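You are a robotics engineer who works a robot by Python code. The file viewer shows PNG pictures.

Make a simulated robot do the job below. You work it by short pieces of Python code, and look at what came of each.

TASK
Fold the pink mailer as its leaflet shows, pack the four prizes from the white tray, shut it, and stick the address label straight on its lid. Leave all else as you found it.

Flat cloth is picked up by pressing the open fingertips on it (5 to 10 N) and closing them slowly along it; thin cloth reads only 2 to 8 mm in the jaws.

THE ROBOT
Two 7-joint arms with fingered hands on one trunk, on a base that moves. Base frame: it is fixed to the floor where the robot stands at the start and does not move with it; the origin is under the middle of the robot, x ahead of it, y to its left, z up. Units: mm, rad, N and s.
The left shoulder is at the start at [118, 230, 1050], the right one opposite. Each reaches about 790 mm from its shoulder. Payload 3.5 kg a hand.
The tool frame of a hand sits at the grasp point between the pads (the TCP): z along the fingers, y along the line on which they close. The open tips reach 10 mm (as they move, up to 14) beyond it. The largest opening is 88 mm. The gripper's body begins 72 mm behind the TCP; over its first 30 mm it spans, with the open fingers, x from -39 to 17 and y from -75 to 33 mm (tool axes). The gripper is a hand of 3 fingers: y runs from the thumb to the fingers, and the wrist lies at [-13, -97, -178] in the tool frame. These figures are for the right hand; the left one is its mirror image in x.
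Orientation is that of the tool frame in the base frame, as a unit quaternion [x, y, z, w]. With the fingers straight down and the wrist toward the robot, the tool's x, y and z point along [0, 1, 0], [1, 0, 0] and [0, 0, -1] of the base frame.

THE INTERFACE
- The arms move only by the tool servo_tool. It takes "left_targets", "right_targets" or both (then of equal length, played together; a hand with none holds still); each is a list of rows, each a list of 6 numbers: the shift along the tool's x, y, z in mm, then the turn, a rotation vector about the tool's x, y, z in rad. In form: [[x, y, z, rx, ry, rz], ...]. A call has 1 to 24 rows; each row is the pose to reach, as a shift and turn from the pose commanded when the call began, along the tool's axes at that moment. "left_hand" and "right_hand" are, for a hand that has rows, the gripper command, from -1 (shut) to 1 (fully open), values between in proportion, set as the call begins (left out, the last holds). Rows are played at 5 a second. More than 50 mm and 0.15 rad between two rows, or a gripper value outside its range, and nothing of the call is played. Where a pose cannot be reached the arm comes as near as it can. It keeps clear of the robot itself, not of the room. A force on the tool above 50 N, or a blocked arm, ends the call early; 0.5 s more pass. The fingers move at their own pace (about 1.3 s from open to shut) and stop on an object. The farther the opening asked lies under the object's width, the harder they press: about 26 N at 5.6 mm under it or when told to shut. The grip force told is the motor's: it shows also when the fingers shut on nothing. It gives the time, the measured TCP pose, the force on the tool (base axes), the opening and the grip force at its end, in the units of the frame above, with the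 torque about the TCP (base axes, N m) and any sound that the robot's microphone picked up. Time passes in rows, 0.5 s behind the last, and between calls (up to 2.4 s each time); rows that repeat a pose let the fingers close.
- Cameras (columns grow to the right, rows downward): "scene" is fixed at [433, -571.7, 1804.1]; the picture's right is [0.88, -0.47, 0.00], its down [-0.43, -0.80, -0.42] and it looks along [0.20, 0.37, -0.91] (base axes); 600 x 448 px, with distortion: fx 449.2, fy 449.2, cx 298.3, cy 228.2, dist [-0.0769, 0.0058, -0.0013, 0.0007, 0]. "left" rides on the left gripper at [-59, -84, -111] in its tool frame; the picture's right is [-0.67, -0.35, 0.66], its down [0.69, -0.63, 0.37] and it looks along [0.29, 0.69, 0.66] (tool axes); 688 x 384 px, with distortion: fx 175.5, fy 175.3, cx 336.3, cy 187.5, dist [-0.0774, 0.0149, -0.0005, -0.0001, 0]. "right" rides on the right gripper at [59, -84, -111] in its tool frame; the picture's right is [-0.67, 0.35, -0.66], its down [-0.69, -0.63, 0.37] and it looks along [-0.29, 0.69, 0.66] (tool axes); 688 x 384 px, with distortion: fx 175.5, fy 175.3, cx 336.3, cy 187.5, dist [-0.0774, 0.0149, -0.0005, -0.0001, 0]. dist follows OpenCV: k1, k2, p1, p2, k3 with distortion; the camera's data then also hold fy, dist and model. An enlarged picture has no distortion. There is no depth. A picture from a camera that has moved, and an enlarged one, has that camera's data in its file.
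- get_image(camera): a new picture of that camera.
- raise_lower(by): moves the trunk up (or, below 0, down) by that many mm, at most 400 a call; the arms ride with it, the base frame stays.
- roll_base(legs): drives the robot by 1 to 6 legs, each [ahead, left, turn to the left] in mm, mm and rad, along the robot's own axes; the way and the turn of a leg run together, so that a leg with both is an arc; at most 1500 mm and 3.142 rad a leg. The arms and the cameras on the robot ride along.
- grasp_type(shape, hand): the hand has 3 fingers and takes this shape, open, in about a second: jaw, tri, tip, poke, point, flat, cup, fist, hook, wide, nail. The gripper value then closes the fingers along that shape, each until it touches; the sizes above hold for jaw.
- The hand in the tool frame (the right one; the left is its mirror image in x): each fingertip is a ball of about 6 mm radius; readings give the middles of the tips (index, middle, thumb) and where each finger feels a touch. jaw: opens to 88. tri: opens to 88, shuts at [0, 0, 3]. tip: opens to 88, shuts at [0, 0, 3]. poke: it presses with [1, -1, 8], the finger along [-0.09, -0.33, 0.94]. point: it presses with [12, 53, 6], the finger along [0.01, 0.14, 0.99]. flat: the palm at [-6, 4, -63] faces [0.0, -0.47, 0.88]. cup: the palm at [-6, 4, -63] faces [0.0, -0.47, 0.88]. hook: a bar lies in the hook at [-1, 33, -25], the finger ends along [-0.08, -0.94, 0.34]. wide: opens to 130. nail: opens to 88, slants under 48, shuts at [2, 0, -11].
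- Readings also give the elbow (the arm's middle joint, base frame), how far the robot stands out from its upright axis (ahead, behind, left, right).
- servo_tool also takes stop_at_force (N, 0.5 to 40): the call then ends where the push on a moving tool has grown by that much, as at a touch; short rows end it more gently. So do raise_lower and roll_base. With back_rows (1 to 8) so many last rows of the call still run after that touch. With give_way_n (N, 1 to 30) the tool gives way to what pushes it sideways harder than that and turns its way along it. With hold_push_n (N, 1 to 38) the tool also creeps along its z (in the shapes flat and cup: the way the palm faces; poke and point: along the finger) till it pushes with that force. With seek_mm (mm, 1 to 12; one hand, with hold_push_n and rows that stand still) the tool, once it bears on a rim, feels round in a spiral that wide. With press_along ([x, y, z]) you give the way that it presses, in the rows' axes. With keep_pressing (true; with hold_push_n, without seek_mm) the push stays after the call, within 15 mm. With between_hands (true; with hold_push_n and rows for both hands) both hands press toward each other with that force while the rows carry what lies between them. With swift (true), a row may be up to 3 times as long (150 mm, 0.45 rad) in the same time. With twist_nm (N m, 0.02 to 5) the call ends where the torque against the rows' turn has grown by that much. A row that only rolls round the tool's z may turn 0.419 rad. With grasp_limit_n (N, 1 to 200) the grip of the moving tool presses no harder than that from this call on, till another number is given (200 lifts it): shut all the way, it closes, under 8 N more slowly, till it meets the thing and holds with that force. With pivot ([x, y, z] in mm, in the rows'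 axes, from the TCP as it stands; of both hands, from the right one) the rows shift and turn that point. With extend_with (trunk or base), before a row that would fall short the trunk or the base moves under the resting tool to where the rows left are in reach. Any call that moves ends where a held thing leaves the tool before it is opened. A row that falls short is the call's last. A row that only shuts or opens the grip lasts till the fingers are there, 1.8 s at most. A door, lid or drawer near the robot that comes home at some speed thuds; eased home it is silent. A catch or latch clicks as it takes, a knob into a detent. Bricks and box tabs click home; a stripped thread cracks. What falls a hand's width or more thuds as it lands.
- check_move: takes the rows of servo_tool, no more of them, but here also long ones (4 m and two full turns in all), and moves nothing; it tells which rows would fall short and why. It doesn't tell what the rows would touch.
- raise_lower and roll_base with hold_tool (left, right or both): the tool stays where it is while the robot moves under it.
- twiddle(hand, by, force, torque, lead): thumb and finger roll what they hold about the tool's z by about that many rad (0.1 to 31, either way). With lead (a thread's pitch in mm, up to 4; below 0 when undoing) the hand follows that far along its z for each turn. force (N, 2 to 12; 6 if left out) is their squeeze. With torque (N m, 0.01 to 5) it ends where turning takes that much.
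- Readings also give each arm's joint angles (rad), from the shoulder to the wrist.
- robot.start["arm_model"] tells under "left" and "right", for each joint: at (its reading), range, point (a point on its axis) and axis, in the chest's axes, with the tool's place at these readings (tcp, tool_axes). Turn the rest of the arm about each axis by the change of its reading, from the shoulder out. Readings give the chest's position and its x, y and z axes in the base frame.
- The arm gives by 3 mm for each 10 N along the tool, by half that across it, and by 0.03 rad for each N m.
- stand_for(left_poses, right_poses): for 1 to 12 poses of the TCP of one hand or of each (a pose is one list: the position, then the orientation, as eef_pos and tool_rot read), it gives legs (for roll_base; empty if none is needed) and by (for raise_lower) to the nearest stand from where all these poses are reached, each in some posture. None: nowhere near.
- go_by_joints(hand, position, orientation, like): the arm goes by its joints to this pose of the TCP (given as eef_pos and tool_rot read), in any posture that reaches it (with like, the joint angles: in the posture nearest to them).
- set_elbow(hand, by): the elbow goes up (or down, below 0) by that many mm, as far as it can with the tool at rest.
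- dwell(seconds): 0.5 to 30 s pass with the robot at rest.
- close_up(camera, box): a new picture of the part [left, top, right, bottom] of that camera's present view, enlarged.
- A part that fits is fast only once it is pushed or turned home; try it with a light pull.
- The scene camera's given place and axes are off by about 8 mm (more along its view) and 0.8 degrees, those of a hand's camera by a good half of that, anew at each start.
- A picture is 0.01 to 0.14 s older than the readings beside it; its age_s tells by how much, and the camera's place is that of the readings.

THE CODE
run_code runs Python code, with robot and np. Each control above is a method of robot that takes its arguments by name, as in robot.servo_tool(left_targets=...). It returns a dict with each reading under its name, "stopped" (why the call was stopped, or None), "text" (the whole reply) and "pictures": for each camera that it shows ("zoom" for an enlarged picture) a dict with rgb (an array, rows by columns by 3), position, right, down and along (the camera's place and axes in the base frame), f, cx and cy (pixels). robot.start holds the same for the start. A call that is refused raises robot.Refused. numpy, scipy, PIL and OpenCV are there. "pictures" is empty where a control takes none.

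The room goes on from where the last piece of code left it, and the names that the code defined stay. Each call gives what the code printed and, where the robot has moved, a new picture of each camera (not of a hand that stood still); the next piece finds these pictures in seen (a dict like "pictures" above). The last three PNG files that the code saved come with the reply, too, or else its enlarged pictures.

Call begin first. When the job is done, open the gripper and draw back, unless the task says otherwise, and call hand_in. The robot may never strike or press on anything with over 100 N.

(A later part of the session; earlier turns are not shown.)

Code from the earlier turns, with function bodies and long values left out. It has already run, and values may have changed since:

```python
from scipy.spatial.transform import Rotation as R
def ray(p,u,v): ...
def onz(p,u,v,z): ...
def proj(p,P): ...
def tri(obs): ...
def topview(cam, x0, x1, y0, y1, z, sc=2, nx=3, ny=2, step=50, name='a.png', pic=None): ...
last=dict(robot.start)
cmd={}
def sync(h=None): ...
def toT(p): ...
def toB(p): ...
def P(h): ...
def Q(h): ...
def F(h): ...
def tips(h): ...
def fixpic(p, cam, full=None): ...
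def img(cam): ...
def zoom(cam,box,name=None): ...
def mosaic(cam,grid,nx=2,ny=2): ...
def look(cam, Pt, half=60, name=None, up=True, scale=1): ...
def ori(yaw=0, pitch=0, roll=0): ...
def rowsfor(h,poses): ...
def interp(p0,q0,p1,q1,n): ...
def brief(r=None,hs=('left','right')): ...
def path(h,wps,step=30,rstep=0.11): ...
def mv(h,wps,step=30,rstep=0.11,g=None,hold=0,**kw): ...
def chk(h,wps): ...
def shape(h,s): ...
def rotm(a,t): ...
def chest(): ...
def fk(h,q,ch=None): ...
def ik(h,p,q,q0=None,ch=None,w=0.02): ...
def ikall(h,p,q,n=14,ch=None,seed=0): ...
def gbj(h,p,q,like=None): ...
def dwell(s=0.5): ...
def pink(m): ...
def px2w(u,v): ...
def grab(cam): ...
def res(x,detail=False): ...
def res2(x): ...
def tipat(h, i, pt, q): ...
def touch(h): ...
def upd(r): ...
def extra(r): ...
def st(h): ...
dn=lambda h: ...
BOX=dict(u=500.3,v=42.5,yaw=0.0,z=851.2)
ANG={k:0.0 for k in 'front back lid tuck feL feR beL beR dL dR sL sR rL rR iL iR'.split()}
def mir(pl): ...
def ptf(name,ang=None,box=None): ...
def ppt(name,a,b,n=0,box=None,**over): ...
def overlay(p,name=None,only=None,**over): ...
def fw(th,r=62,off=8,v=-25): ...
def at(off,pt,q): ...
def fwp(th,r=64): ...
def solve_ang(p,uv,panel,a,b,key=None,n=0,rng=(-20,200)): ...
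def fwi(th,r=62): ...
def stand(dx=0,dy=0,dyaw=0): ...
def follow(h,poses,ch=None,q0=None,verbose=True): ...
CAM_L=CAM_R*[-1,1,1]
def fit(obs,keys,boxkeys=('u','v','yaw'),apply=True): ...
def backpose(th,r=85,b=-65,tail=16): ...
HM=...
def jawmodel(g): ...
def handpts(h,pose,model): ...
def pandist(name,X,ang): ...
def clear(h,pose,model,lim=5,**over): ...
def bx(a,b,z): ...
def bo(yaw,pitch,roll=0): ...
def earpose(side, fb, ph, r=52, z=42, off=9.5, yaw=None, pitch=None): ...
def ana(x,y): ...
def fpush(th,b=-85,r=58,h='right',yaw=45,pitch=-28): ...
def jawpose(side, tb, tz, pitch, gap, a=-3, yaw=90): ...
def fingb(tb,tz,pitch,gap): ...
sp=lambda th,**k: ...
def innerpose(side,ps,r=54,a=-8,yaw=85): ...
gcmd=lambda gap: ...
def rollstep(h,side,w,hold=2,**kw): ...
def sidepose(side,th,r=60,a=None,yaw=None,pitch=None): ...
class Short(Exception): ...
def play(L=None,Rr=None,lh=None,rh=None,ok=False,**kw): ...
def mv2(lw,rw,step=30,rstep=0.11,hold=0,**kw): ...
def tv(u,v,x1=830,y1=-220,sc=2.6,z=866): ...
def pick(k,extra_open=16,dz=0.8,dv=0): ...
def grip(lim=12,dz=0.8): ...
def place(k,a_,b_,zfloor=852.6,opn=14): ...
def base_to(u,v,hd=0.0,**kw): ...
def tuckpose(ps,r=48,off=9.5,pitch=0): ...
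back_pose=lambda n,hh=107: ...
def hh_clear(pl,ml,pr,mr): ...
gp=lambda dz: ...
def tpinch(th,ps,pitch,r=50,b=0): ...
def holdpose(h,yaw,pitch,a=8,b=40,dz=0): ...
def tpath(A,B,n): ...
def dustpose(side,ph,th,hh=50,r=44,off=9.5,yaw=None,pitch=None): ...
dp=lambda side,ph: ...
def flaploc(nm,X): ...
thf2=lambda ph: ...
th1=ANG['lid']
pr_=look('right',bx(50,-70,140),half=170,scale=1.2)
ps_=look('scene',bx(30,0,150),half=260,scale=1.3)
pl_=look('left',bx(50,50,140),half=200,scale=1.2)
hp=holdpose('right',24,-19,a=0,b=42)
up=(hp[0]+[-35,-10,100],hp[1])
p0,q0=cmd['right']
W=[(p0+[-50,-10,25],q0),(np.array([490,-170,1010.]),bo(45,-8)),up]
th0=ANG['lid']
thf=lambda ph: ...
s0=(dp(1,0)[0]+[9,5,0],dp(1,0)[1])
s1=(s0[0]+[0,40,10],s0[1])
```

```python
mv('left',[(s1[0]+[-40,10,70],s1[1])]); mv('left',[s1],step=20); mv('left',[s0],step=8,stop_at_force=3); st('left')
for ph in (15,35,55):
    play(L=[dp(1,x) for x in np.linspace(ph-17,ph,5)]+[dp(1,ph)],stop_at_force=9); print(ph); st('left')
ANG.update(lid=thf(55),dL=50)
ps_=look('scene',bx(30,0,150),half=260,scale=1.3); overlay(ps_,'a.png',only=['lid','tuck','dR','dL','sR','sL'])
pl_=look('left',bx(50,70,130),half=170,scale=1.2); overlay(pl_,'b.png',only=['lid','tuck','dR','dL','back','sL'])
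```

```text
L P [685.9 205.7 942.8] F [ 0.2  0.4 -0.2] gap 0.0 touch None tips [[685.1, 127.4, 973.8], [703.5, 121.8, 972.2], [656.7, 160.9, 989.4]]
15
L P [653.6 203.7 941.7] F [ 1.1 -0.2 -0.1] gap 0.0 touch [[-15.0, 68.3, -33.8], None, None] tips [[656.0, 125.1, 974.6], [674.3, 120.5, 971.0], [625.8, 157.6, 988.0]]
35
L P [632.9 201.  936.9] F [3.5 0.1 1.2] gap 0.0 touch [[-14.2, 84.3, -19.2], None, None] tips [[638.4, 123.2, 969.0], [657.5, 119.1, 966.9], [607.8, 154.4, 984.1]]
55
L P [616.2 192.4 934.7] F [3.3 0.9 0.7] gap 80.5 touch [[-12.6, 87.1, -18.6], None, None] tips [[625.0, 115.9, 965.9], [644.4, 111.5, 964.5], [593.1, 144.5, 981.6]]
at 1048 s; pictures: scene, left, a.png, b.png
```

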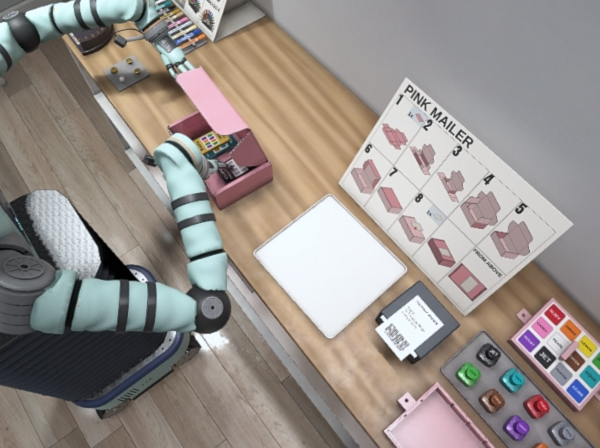

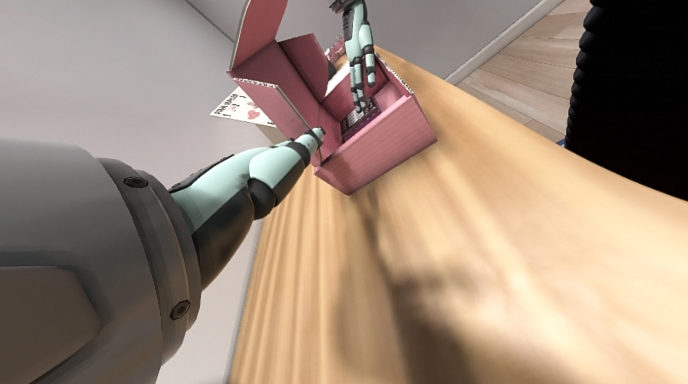

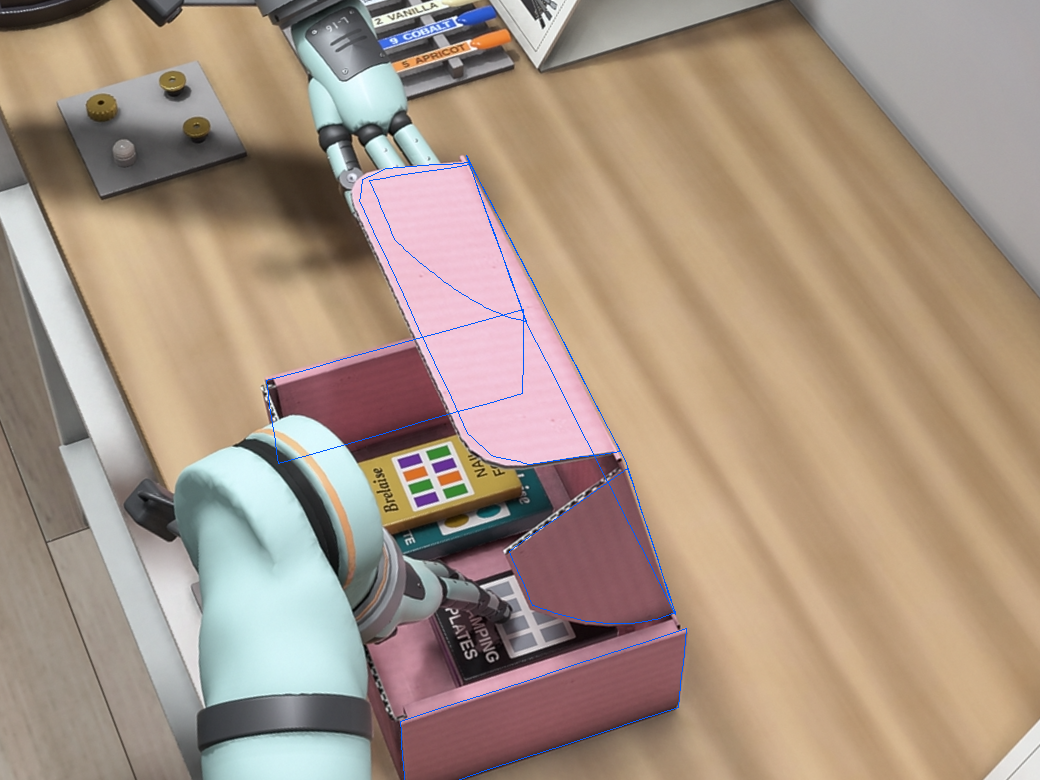

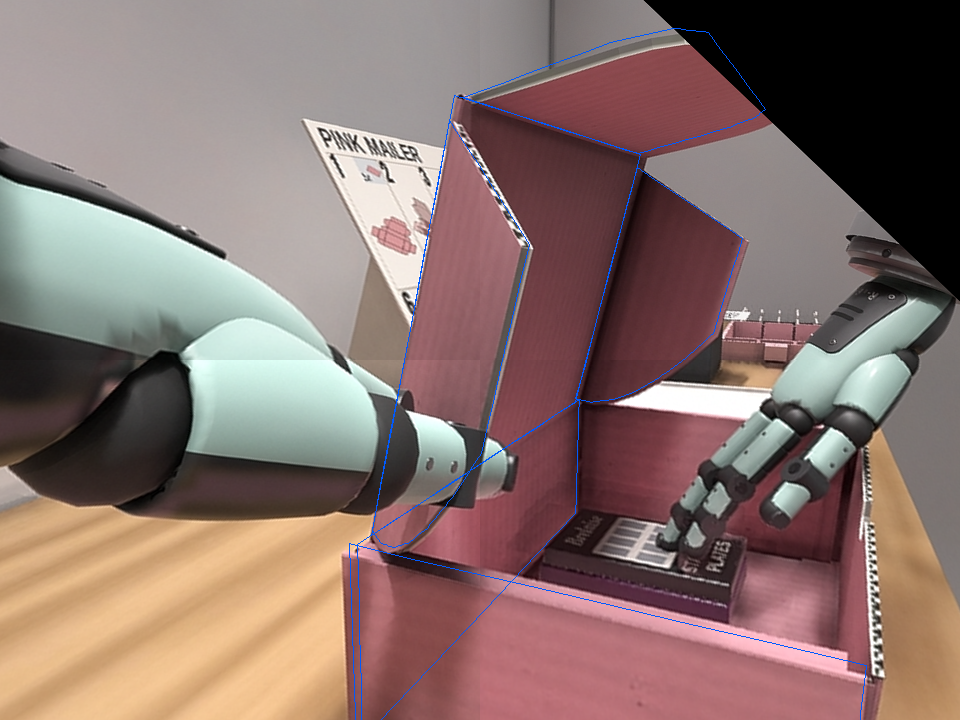

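```python
dp2=lambda ph,th_,r_,hh=54: dustpose(1,ph,th_,hh=hh,r=r_)
W=[dustpose(1,65,12,hh=50,r=44),dustpose(1,78,10,hh=52,r=38),dustpose(1,88,8,hh=54,r=31),dustpose(1,96,6,hh=55,r=30)]
mv('left',W,step=4,hold=1,stop_at_force=7); st('left')
ANG.update(lid=6,dL=96)
ps_=look('scene',bx(30,0,150),half=260,scale=1.3); overlay(ps_,'a.png',only=['lid','tuck','dR','dL','sR','sL'])
pl_=look('left',bx(50,70,130),half=170,scale=1.2); overlay(pl_,'b.png',only=['lid','tuck','dR','dL','back','sL'])
```

```text
L P [590.1 166.1 949.9] F [-0.1  3.3  0.1] gap 0.3 touch [None, [7.1, 95.2, -14.5], None] tips [[606.1, 90.5, 981.3], [628.4, 89.2, 977.6], [571.7, 116.1, 996.7]]
at 1051 s; pictures: scene, left, a.png, b.png
```

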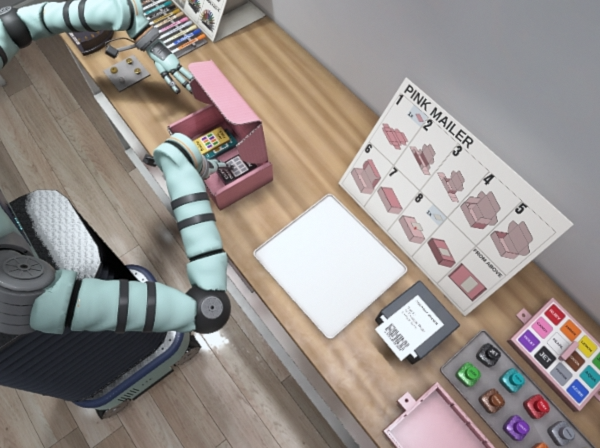

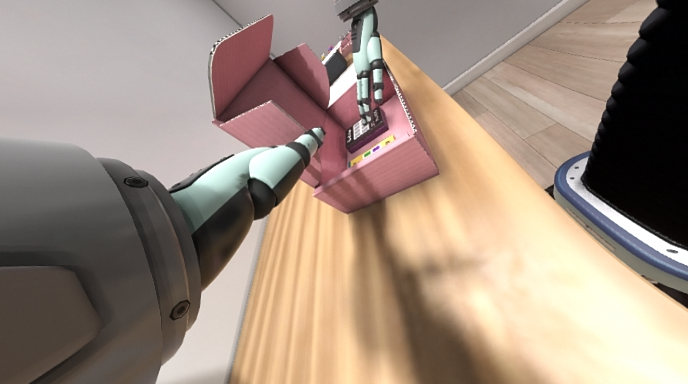

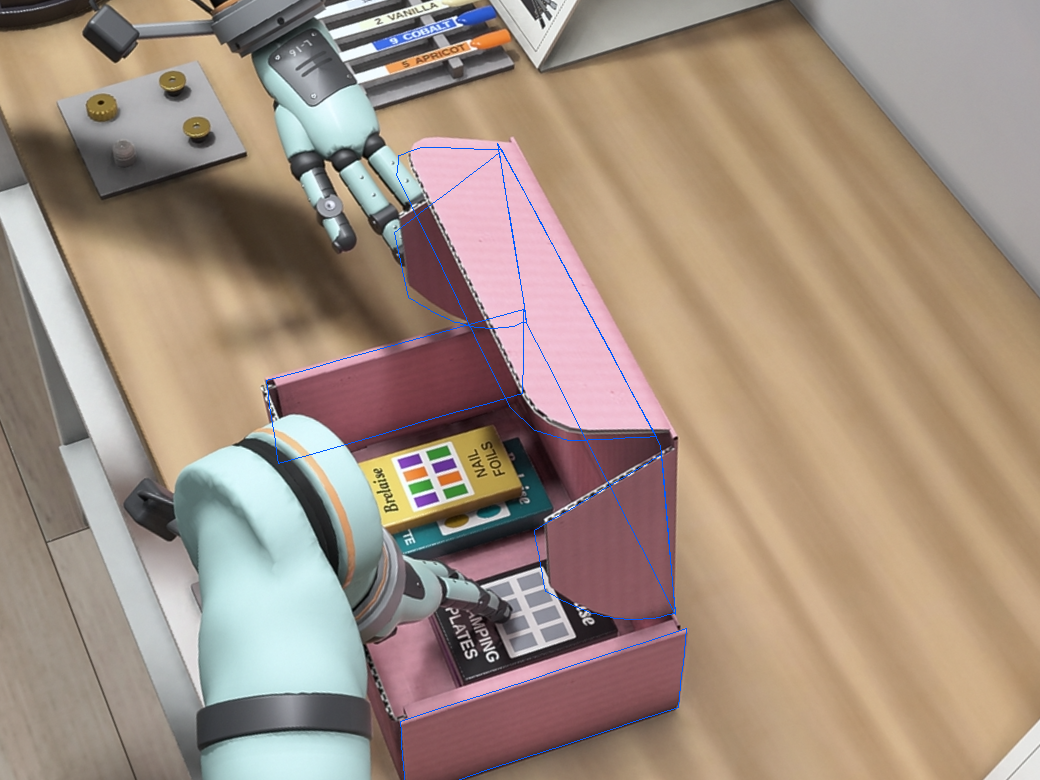

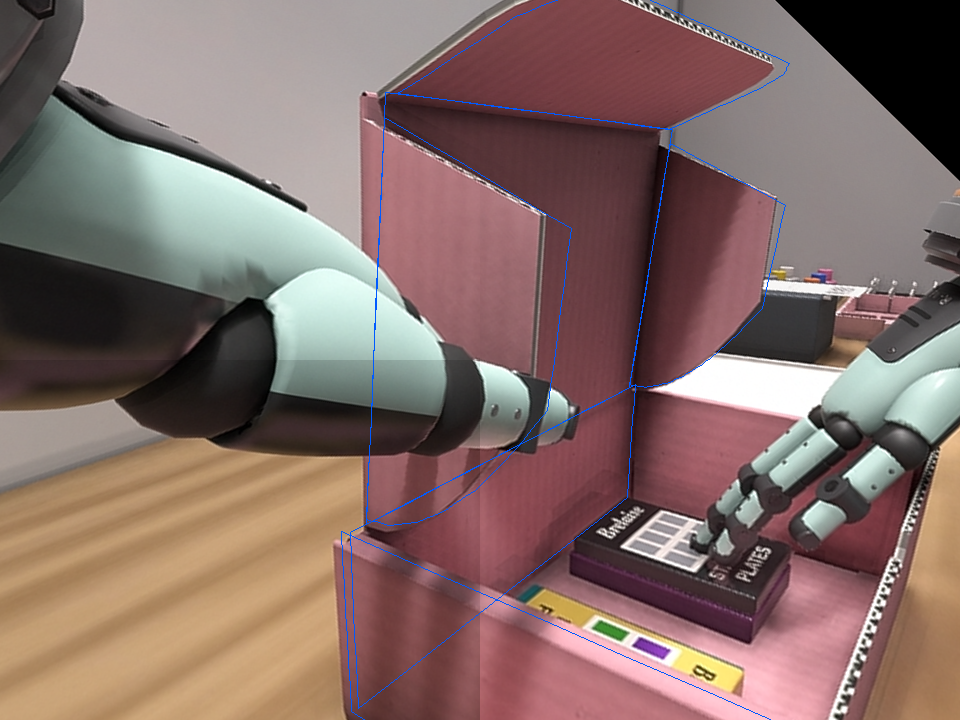

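```python
W=[dustpose(1,ph,th_,hh=57,r=r_) for ph,r_,th_ in ((104,34,2),(114,37,0),(123,39,-2),(132,39,-4))]
mv('left',W,step=4,hold=1,stop_at_force=7); st('left')
ANG.update(lid=-4,dL=132)
ps_=look('scene',bx(30,0,150),half=260,scale=1.3); overlay(ps_,'a.png',only=['lid','tuck','dR','dL','sR','sL'])
pl_=look('left',bx(50,70,130),half=170,scale=1.2); overlay(pl_,'b.png',only=['lid','tuck','dR','dL','back','sL'])
```

```text
L P [586.5 135.5 957.8] F [-1.3  2.9  0.2] gap 0.3 touch [None, [11.8, 95.5, -16.3], None] tips [[610.0, 62.7, 988.4], [629.2, 59.2, 988.0], [572.4, 84.2, 1004.7]]
at 1054 s; pictures: scene, left, a.png, b.png
```

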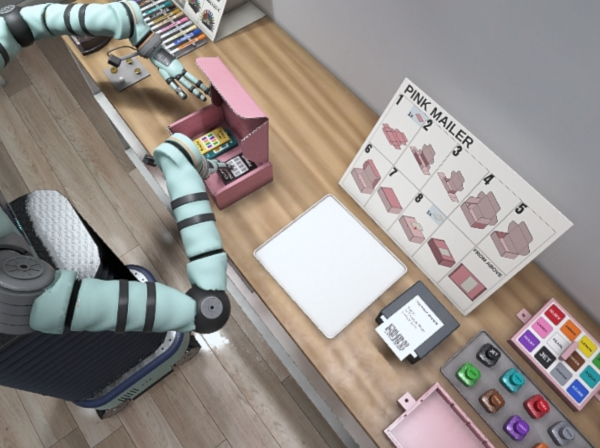

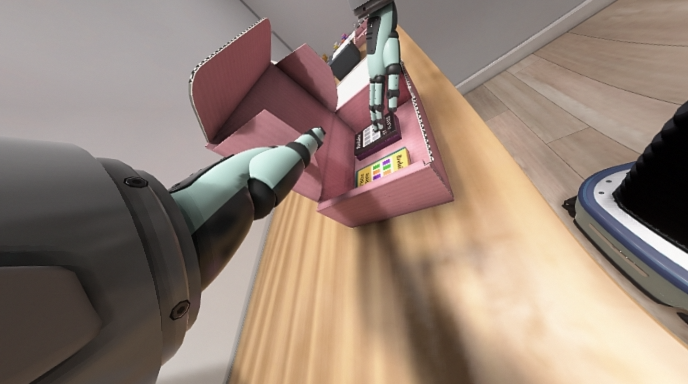

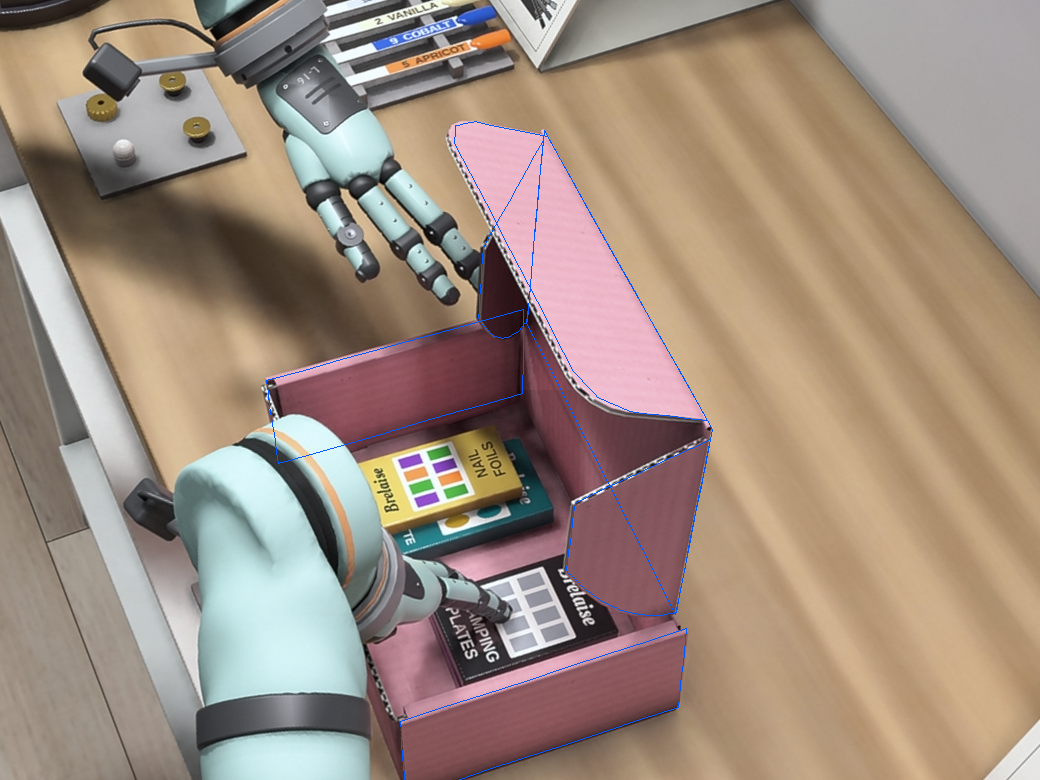

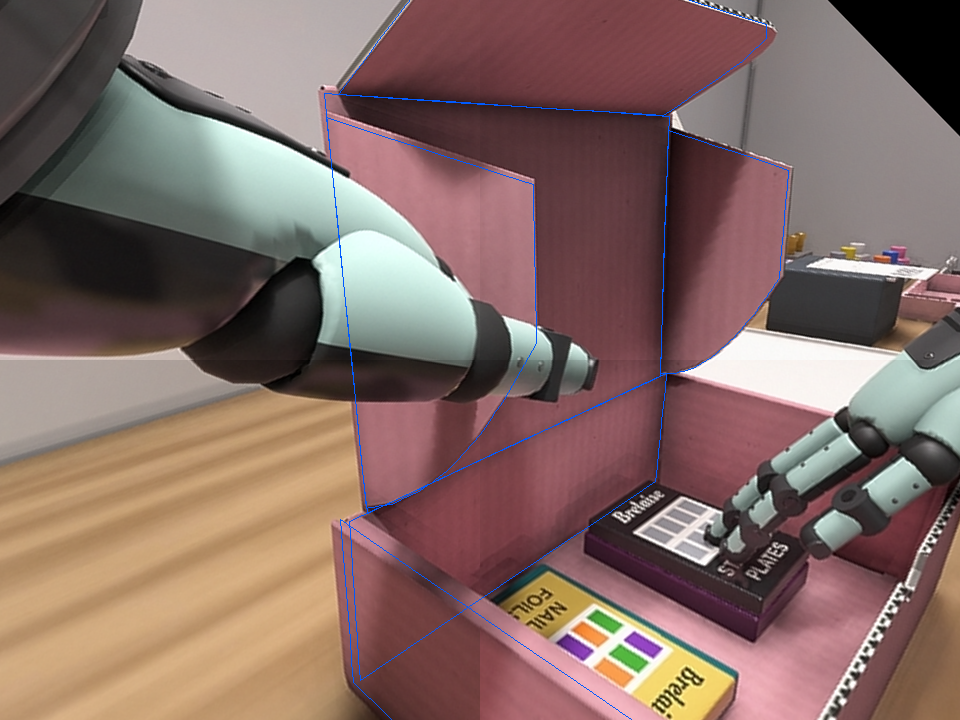

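```python
p0,q0=cmd['left']
mv('left',[p0+[-6,20,0],p0+[-14,80,15]],step=6,hold=2)
sync('right'); p0,q0=cmd['right']
mv('right',[p0+[2,1,22]],step=25); mv('right',[p0+[-35,-10,110]],step=25)
mv('right',[(np.array([440,-170,1060.]),ori(35,0))])
ANG.update(lid=-2,dL=91)
ps_=look('scene',bx(30,0,150),half=260,scale=1.3); overlay(ps_,'a.png',only=['lid','tuck','dR','dL','sR','sL'])
pl_=look('left',bx(50,70,130),half=170,scale=1.2); overlay(pl_,'b.png',only=['lid','tuck','dR','dL','back','sL'])
pr_=look('right',bx(30,0,110),half=200,scale=1.2); overlay(pr_,'c.png',only=['lid','tuck','dR','dL','back','front'])
```

```text
at 1062 s; pictures: scene, right, left, a.png, b.png, c.png
```

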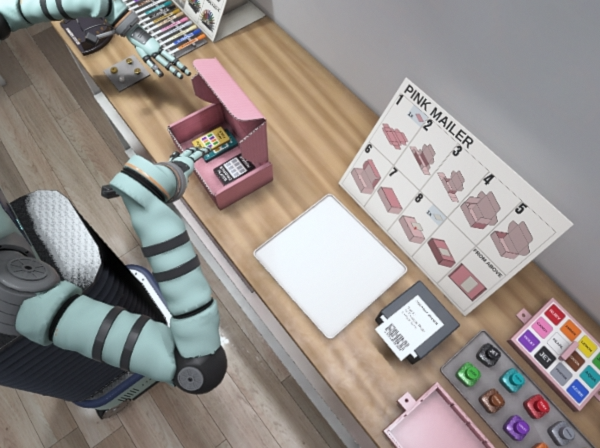

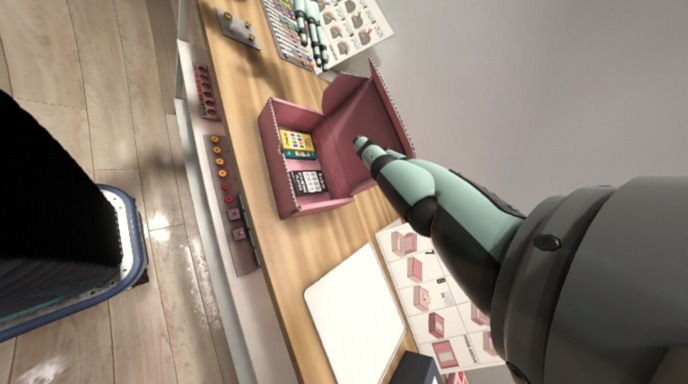

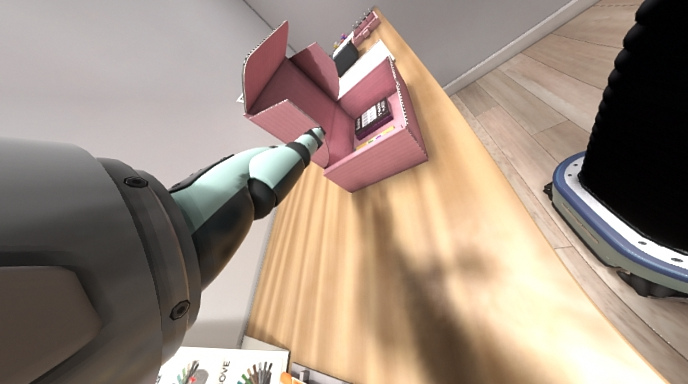

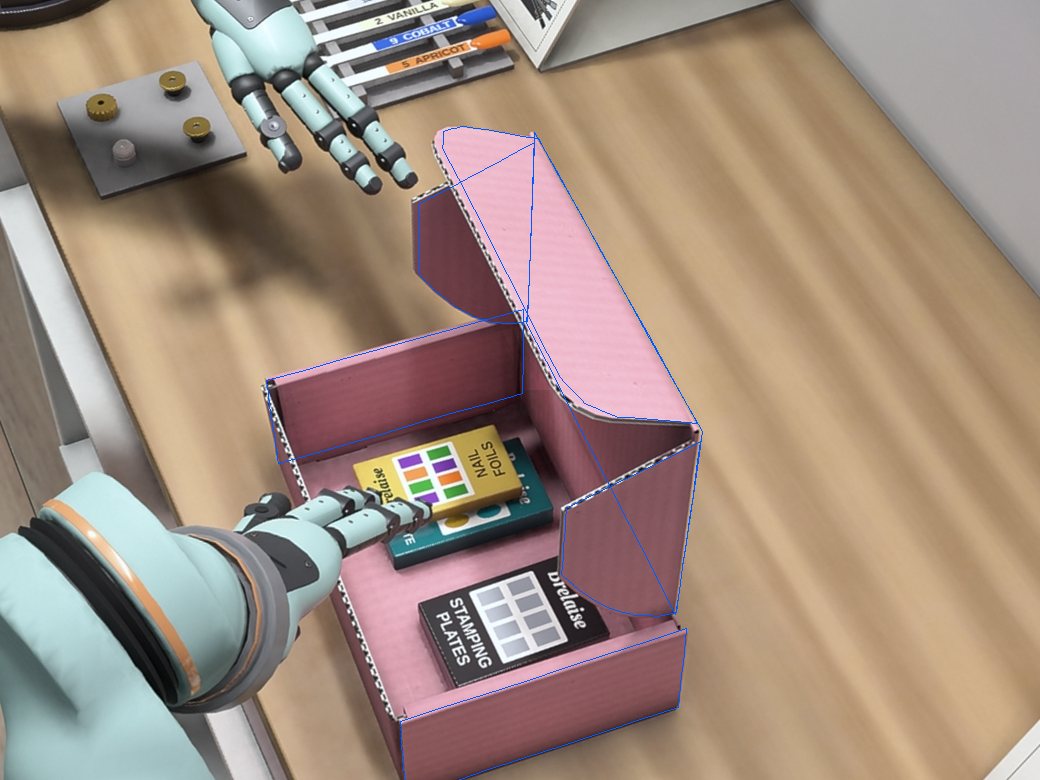

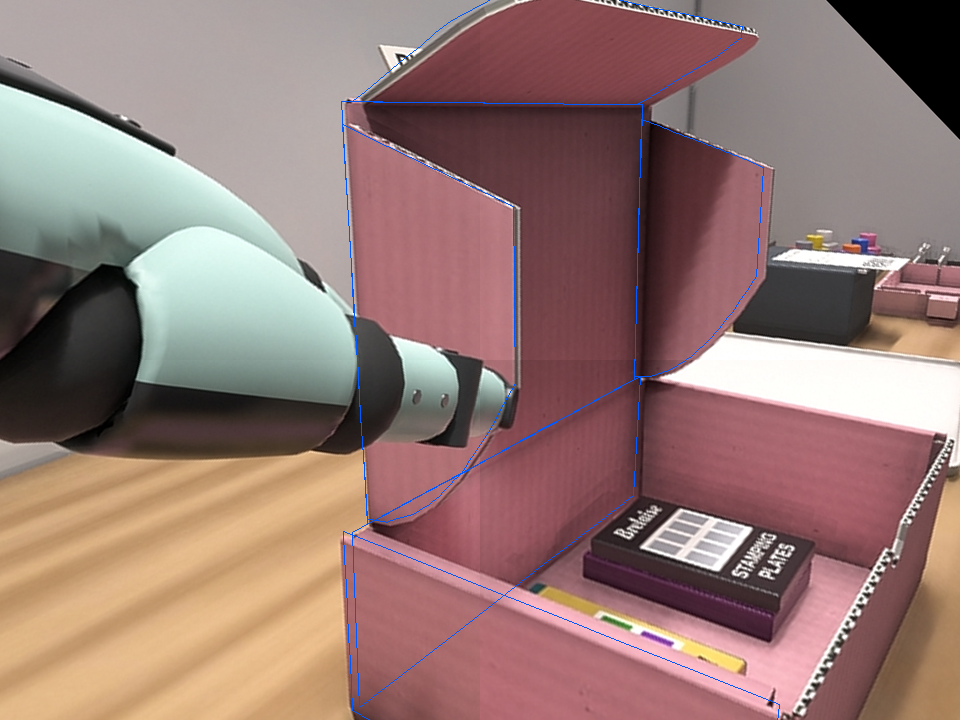

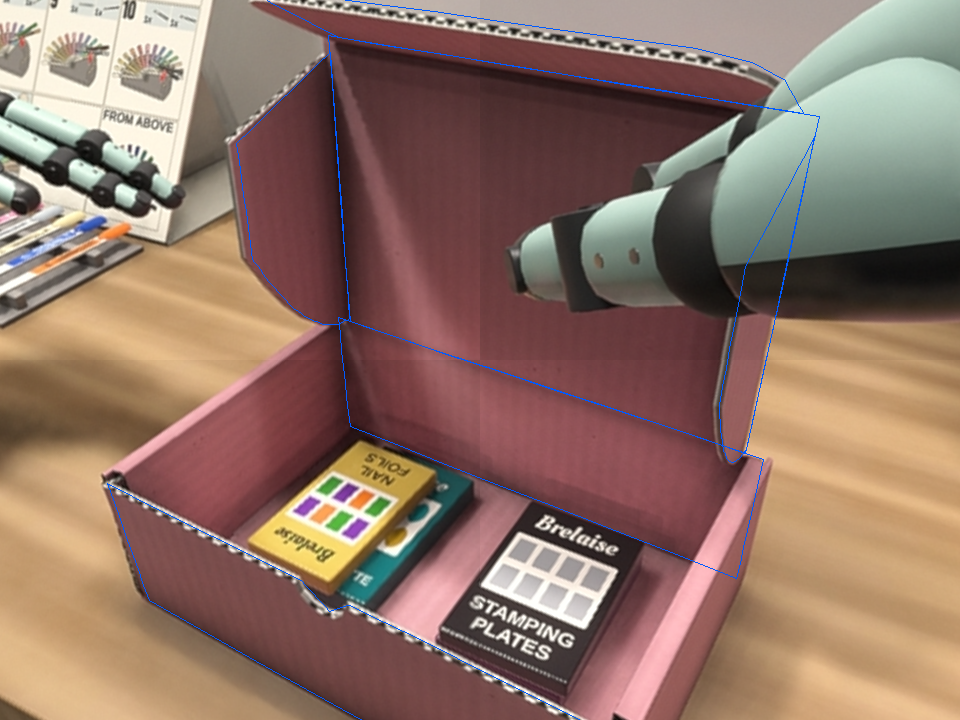

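```python
def tobox(X): return R.from_euler('z',-BOX['yaw'],degrees=True).apply(np.asarray(X)-[BOX['u'],BOX['v'],852.3])
for px in [(250,538),(326,582),(361,441),(440,630),(567,682),(642,541)]:
    print(px,tobox(onz(pr_,*px,873)).round())
fit([(ps_,(696,429),'lid',292,-105.2),(ps_,(533,134),'lid',292,105.2),(ps_,(563,511),'dR',262,-169),(ps_,(416,203),'dL',262,169),(ps_,(435,146),'tuck',358.5,78),(ps_,(558,392),'tuck',358.5,-78),
 (pr_,(232,143),'dL',262,169),(pr_,(243,258),'dL',210.5,169),(pr_,(716,405),'dR',210.5,-169),(pr_,(148,600),'base',-77.5,118.5,-3),(pr_,(107,481),'front',-147.5,113),(pr_,(348,321),'lid',147.5,105.2),
 (pl_,(519,208),'dL',262,169),(pl_,(519,386),'dL',210.5,169),(pl_,(773,168),'dR',262,-169),(pl_,(349,103),'lid',292,105.2),(pl_,(648,106),'lid',292,-105.2),(pl_,(372,523),'lid',147.5,105.2),(pl_,(642,378),'lid',147.5,-105.2),(pl_,(948,441),'front',-147.5,-113),(ps_,(267,388),'front',-147.5,113),(ps_,(398,719),'front',-147.5,-113),(ps_,(680,707),'base',77.5,-118.5,-3)],['lid','tuck','back','dR','dL','front'])
shape('right','jaw'); mv('right',[None],g=gcmd(46),hold=5); print(last['right_fingertips'],last['right_finger_gap'])
FT=np.array(last['right_fingertips']); TH_R=FT[2]; FI_R=(FT[0]+FT[1])/2
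from scipy.optimize import brentq
def lam(th,ps,r,pitch=None,b=0,ret=False):
    Pt=ppt('tuck',292+r,b,-9.3,lid=th,tuck=ps); Rm,t=ptf('lid',{**ANG,'lid':th})
    def fl(pc):
        p,q=at(TH_R,Pt,bo(0,pc)); return (p+q.apply(FI_R)-t)@Rm
    if pitch is None: pitch=brentq(lambda pc: fl(pc)[2]+9.3,-70,80)
    if ret: return round(pitch,1),(292-fl(pitch)[0]).round(1),fl(pitch)[2].round(1)
    return at(TH_R,Pt,bo(0,pitch))
for t in [(-2,65,20,0),(20,72,20,0),(40,73,22,0),(52,74,26,2),(58,75,28),(58,90,34),(58,107,40),(64,107,40),(70,106,32),(76,102,22)]:
    ps=lam(*t); x,e=ik('right',*ps)
    print(t,lam(*t,ret=True),ps[0].round(),round(e,3),clear('right',ps,jawmodel(46),5,lid=t[0],tuck=t[1]),'tip',tobox(ppt('tuck',358.5,0,-3,lid=t[0],tuck=t[1])).round(1))
print(tobox(ppt('front',-147.5,30)))
```

```text
(250, 538) [-35.  84.  21.]
(326, 582) [-39.  37.  21.]
(361, 441) [47. 83. 21.]
(440, 630) [-35. -19.  21.]
(567, 682) [-31. -75.  21.]
(642, 541) [ 54. -72.  21.]
{'u': 583.9, 'v': -22.1, 'yaw': -3.9, 'lid': -5.9, 'tuck': 64.8, 'back': 94.1, 'dR': 90.7, 'dL': 89.5, 'front': 86.5} res [2.4 0.4 0.8 1.1 3.7 4.7 0.6 1.6 1.6 3.2 0.5 1.7 1.1 0.5 1.4 1.1 0.6 1.1 1.9 2.4 1.6 1.8 4.7]
[[4.4, 29.4, 3.9], [-9.2, 28.6, 2.8], [-0.6, -28.7, 3.2]] 45.5
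(-2, 65, 20, 0) (0, np.float64(-14.7), np.float64(-43.5)) [ 662.  -27. 1089.] 0.001 ['th2-tuck:1'] tip [  4.    0.  245.9]
(20, 72, 20, 0) (0, np.float64(8.6), np.float64(-36.5)) [ 602.  -23. 1067.] 0.001 ['th2-tuck:1'] tip [-56.   -0.  200.7]
(40, 73, 22, 0) (0, np.float64(24.9), np.float64(-23.0)) [ 558.  -20. 1030.] 0.001 ['th2-tuck:1'] tip [-91.8   0.  149.1]
(52, 74, 26, 2) (2, np.float64(30.7), np.float64(-11.3)) [ 536.  -18. 1000.] 0.001 ['mid2-lid:2', 'idx2-lid:2', 'th2-tuck:1'] tip [-103.4    0.   113. ]
(58, 75, 28) (8.2, np.float64(30.4), np.float64(-9.3)) [528. -18. 986.] 0.001 ['mid2-lid:0', 'idx2-lid:0', 'th2-tuck:1'] tip [-105.8    0.    93.9]
(58, 90, 34) (20.8, np.float64(28.8), np.float64(-9.3)) [527. -18. 980.] 0.001 ['mid2-lid:0', 'idx2-lid:0', 'th2-tuck:1'] tip [-92.1   0.   83.2]
(58, 107, 40) (32.8, np.float64(31.1), np.float64(-9.3)) [531. -18. 974.] 0.001 ['mid2-lid:0', 'idx2-lid:0', 'th2-tuck:1'] tip [-73.9   0.   75.8]
(64, 107, 40) (38.8, np.float64(31.1), np.float64(-9.3)) [527. -18. 961.] 0.001 ['mid2-lid:0', 'idx2-lid:0', 'th2-tuck:1'] tip [-73.4   0.   60.8]
(70, 106, 32) (31.8, np.float64(38.8), np.float64(-9.3)) [528. -18. 951.] 0.001 ['mid2-lid:0', 'idx2-lid:0', 'th2-tuck:1'] tip [-72.5   0.   46. ]
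(76, 102, 22) (24.8, np.float64(43.0), np.float64(-9.3)) [527. -18. 943.] 0.001 ['mid2-lid:0', 'idx2-lid:0', 'th2-front:4', 'th2-tuck:1'] tip [-73.6   0.   31.2]
[-78.94  30.    72.86]
at 1065 s; pictures: scene, right
```

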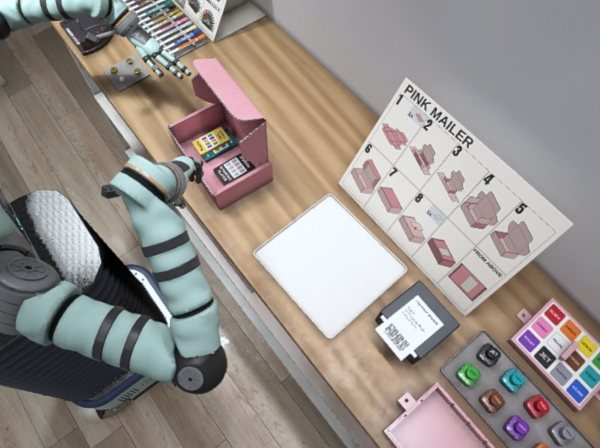

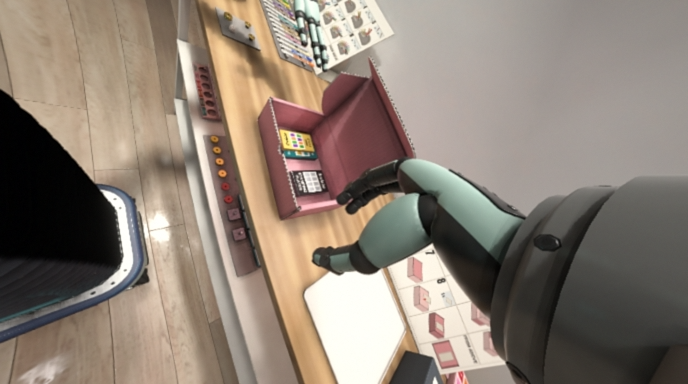

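```python
BOX['u']=582.8; ANG.update(back=92,front=87.3,lid=-3.7)
p0,q0=lam(-3.7,65,20,0)
mv('right',[(np.array([470,-120,1150.]),ori(20,5)),(p0+[-10,0,50],q0)]); mv('right',[(p0+[2,0,4],q0)],step=10); st('right')
def lpath(A,B,n):
    A=np.array(A,float);B=np.array(B,float); return [lam(*(A+(B-A)*t)) for t in np.arange(1,n+1)/n]
prev=(-3.7,65,20,0)
for t in [(8,71,20,0),(25,72,20,0),(48,73,24,0)]:
    play(Rr=lpath(prev,t,9)+[lam(*t)]); prev=t; print(t); st('right')
ANG.update(lid=48,tuck=73)
ps_=look('scene',bx(10,0,110),half=240,scale=1.3); overlay(ps_,'a.png',only=['lid','tuck','dR','sR','sL'])
pl_=look('left',bx(0,50,100),half=170,scale=1.2); overlay(pl_,'b.png',only=['lid','tuck','dL','front','sL'])
pr_=look('right',bx(-30,0,100),half=170,scale=1.2); overlay(pr_,'c.png',only=['lid','tuck','dL','front'])
```

```text
R P [ 676.6  -26.8 1095.5] F [-0.7 -0.6 -0.7] gap 45.7 touch None tips [[706.3, -24.4, 1091.5], [704.5, -37.9, 1092.6], [648.0, -25.5, 1092.4]]
(8, 71, 20, 0)
R P [ 639.4  -25.3 1081. ] F [-0.3  0.1  1.8] gap 45.8 touch [None, None, [3.1, -33.6, 10.2]] tips [[669.0, -22.9, 1077.2], [667.3, -36.4, 1078.3], [608.8, -22.0, 1077.3]]
(25, 72, 20, 0)
R P [ 597.8  -24.1 1063. ] F [1.2 0.6 1.5] gap 46.1 touch [None, None, [2.5, -34.3, 10.1]] tips [[627.4, -21.7, 1059.2], [625.7, -35.3, 1060.3], [567.3, -20.8, 1059.3]]
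(48, 73, 24, 0)
R P [ 549.8  -19.2 1017.2] F [0.  0.1 1.8] gap 45.8 touch [None, None, [0.3, -26.7, 7.4]] tips [[579.5, -16.9, 1013.4], [577.7, -30.4, 1014.5], [519.4, -17.8, 1015.4]]
at 1077 s; pictures: scene, right, a.png, b.png, c.png
```

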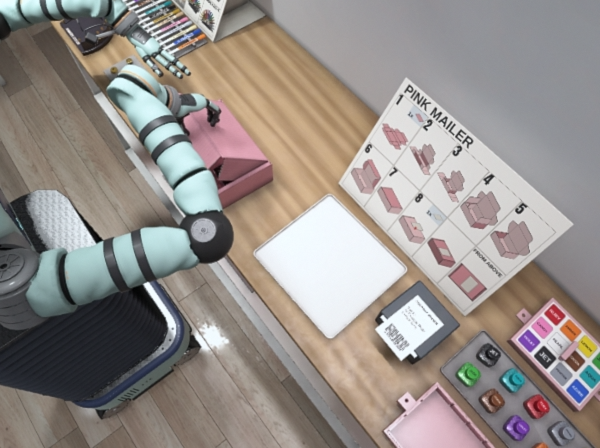

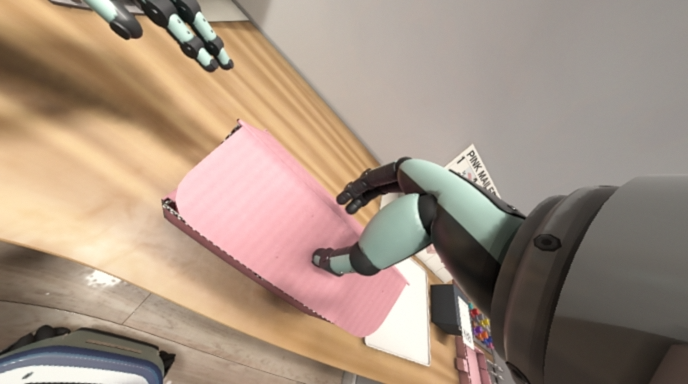

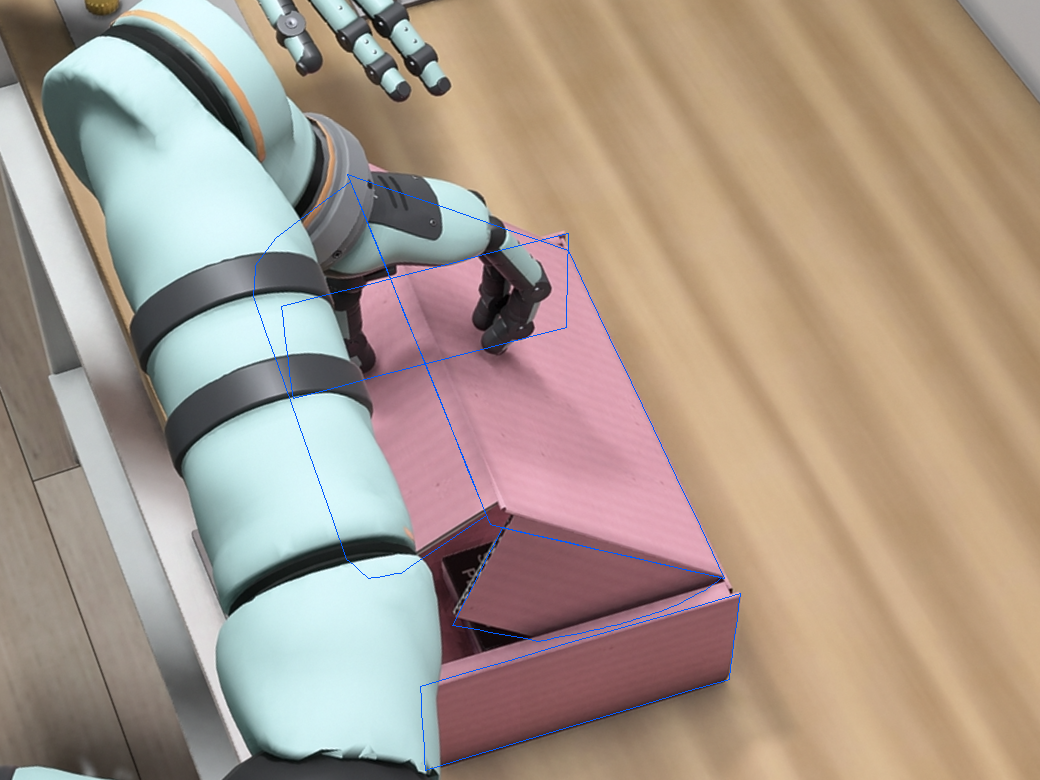

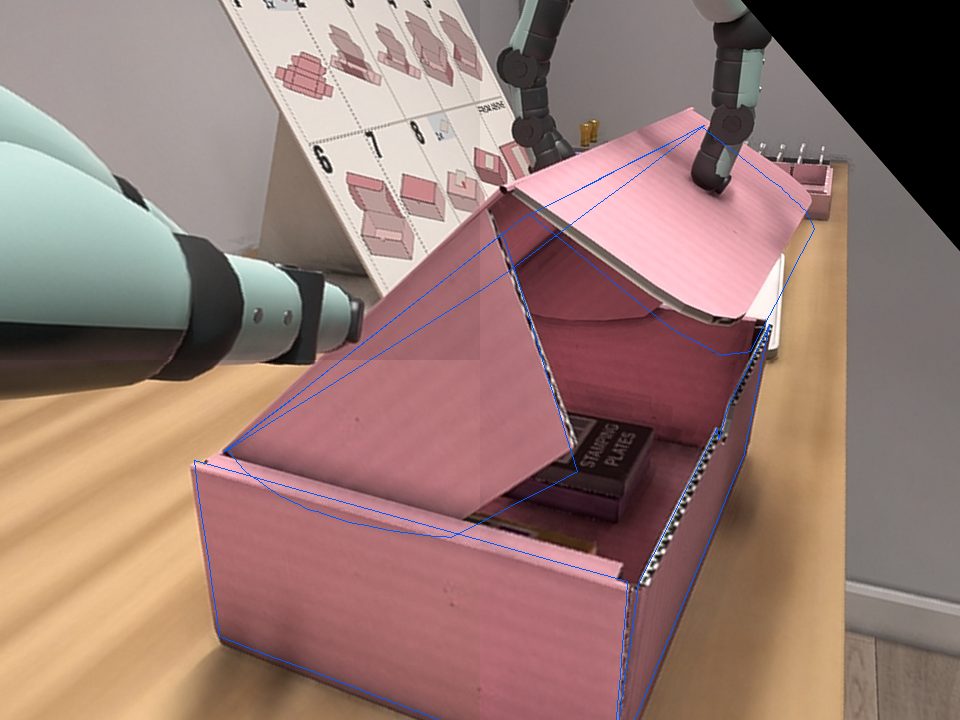

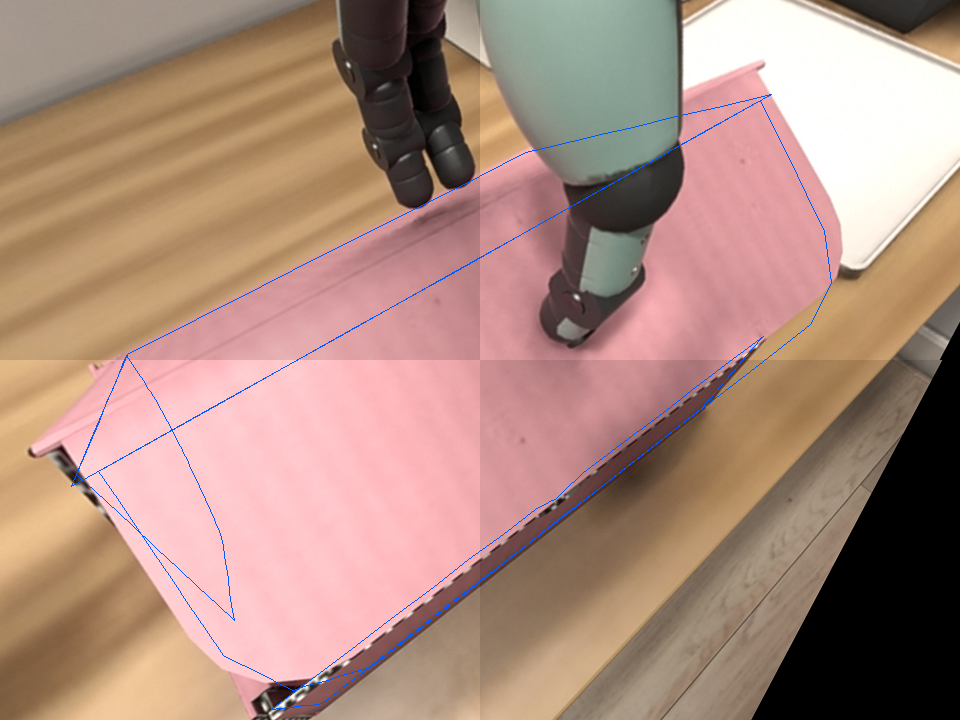

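```python
fit([(ps_,(500,506),'lid',292,-105.2,-1.5),(ps_,(456,615),'dR',262,-169),(pl_,(504,189),'lid',292,105.2,-1.5),(pl_,(576,449),'dL',262,169),(pl_,(692,109),'lid',292,-105.2,-2),(pl_,(735,322),'tuck',358.5,78),(pl_,(660,308),'tuck',337,100),(pl_,(228,452),'lid',147.5,105.2),
 (pr_,(32,452),'lid',292,105.2,-1.5),(pr_,(763,65),'lid',292,-105.2,-1.5),(pl_,(219,642),'base',77.5,118.5,-3),(ps_,(730,678),'base',77.5,-118.5,-3),(pl_,(643,585),'front',-147.5,113),(pl_,(768,326),'front',-147.5,-113)],['lid','tuck','front'])
def stoppose(a,b=12,z=46,yaw=-75,pitch=0): return (bx(a,b,z+3),bo(yaw,pitch))
for a in (90,92,94,96):
    sp=stoppose(a); print(a,clear('left',sp,jawmodel(0),12),ik('left',*sp)[1].round(3),[hh_clear(sp,jawmodel(0),lam(*t),jawmodel(46)) for t in [(48,73,24,0),(58,107,40)]])
chk('left',[(stoppose(110)[0]+[0,100,70],stoppose(110)[1]),stoppose(110),stoppose(92)]);
```

```text
{'u': 581.5, 'v': -20.9, 'yaw': -3.6, 'lid': 44.7, 'tuck': 76.0, 'front': 88.0} res [1.8 1.4 0.1 0.7 0.6 1.9 2.3 1.5 1.1 0.5 3.7 3.2 0.3 0.9]
90 ['idx-back:11', 'idx-lid:11', 'idx2-back:5', 'idx2-lid:10', 'th1-back:12', 'th1-lid:9', 'th2-back:4', 'th2-lid:4', 'cam-lid:-3'] 0.003 [(np.float64(45.6), 'cam', 'idx2'), (np.float64(52.4), 'cam', 'idx2')]
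92 ['idx2-back:7', 'th1-lid:11', 'th2-back:6', 'th2-lid:6', 'cam-lid:-2'] 0.003 [(np.float64(46.0), 'cam', 'idx2'), (np.float64(53.3), 'cam', 'idx2')]
94 ['idx2-back:9', 'th2-back:8', 'th2-lid:8', 'cam-lid:-1'] 0.004 [(np.float64(46.5), 'cam', 'idx2'), (np.float64(54.3), 'cam', 'idx2')]
96 ['idx2-back:11', 'th2-back:10', 'th2-lid:10', 'cam-lid:1'] 0.008 [(np.float64(47.0), 'cam', 'idx2'), (np.float64(55.3), 'cam', 'idx2')]
left hand would fall short: row 2 (row 2: the arm is stretched; short by 51.0 mm and 0.0 rad; another posture of the arm reaches the last pose; with extend_with the robot looks for a place from which the rows are in reach)
left fingertips at the last pose, as now bent (base frame): [[688.0, 17.0, 924.0], [709.0, 18.0, 919.0], [654.0, 42.0, 943.0]]
at 1077 s; pictures: scene
```

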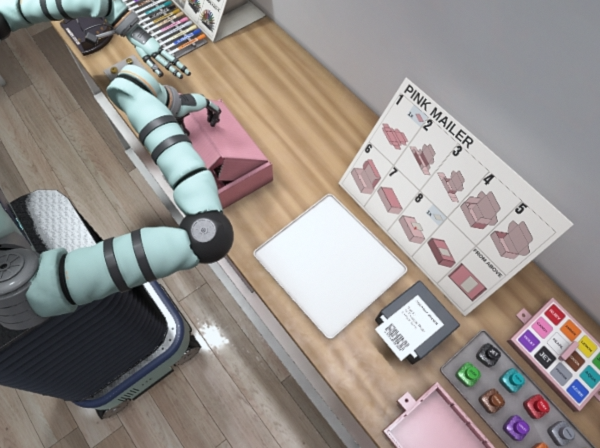

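```python
def mind(h,pose,model,keys,pans,**over):
    ang={**ANG,**over}; return min((pandist(pn,X,ang)-r_).min() for k,(X,r_) in handpts(h,pose,model).items() if k in keys for pn in pans)
JM0=jawmodel(0)
for yaw in (-45,-55,-65):
  for pitch,roll in ((0,0),(-10,0),(10,0),(0,-10),(0,10)):
    f=lambda a:(bx(a,20,58),bo(yaw,pitch,roll))
    a=brentq(lambda a: mind('left',f(a),JM0,JM0.keys()-{'cam','brk','wrist'},['back','lid'],lid=58)-1,79,120)
    sp=f(a); x,e=ik('left',*f(a+8))
    print(yaw,pitch,roll,round(a,1),round(e,3),round(x[3],2),clear('left',sp,JM0,3,lid=58),'cam',[round(mind('left',sp,JM0,['cam','brk','wrist'],['lid','tuck'],lid=t)) for t in (45,58)],[hh_clear(sp,JM0,lam(*t),jawmodel(46))[0] for t in [(48,73,24,0),(58,107,40)]])
```

```text
-45 0 0 90.4 0.0 0.93 ['th2-back:1', 'th2-lid:2'] cam [-11, 17] [np.float64(3.9), np.float64(6.5)]
-45 -10 0 88.1 0.001 0.64 ['th2-back:1', 'th2-lid:2'] cam [7, 34] [np.float64(-12.8), np.float64(8.6)]
-45 10 0 93.0 0.0 1.11 ['th2-back:1', 'th2-lid:1', 'cam-lid:-2'] cam [-19, -2] [np.float64(19.5), np.float64(15.8)]
-45 0 -10 88.5 0.001 0.8 ['th2-back:1', 'th2-lid:3'] cam [4, 30] [np.float64(16.9), np.float64(26.8)]
-45 0 10 92.3 0.0 1.04 ['th2-back:1', 'th2-lid:1', 'cam-lid:1'] cam [-22, 1] [np.float64(-3.4), np.float64(-11.3)]
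-55 0 0 89.1 0.001 0.84 ['th2-back:1', 'th2-lid:2'] cam [-9, 18] [np.float64(20.6), np.float64(24.1)]
-55 -10 0 87.2 0.002 0.52 ['th2-back:1', 'th2-lid:2'] cam [7, 35] [np.float64(2.5), np.float64(17.8)]
-55 10 0 91.1 0.0 1.01 ['th2-back:1', 'th2-lid:1', 'cam-lid:0'] cam [-22, 0] [np.float64(37.0), np.float64(35.6)]
-55 0 -10 86.9 0.001 0.6 ['th2-back:1', 'th2-lid:3'] cam [7, 33] [np.float64(31.9), np.float64(41.8)]
-55 0 10 91.3 0.0 1.0 ['th2-back:1', 'th2-lid:1', 'cam-lid:2'] cam [-22, 2] [np.float64(13.1), np.float64(9.5)]
-65 0 0 87.6 0.001 0.69 ['th2-back:1', 'th2-lid:2'] cam [-5, 22] [np.float64(36.6), np.float64(41.4)]
-65 -10 0 86.2 0.009 0.28 ['idx2-back:2', 'th2-back:1', 'th2-lid:2'] cam [10, 36] [np.float64(17.4), np.float64(30.5)]
-65 10 0 89.0 0.001 0.87 ['th2-back:1', 'th2-lid:1'] cam [-21, 4] [np.float64(54.0), np.float64(54.7)]
-65 0 -10 85.7 0.03 0.22 ['idx2-back:1', 'th2-back:1'] cam [13, 37] [np.float64(46.0), np.float64(57.2)]
-65 0 10 90.1 0.001 0.93 ['th2-back:1', 'th2-lid:1'] cam [-22, 4] [np.float64(30.4), np.float64(29.4)]
at 1077 s; pictures: none, as the robot has not moved
```

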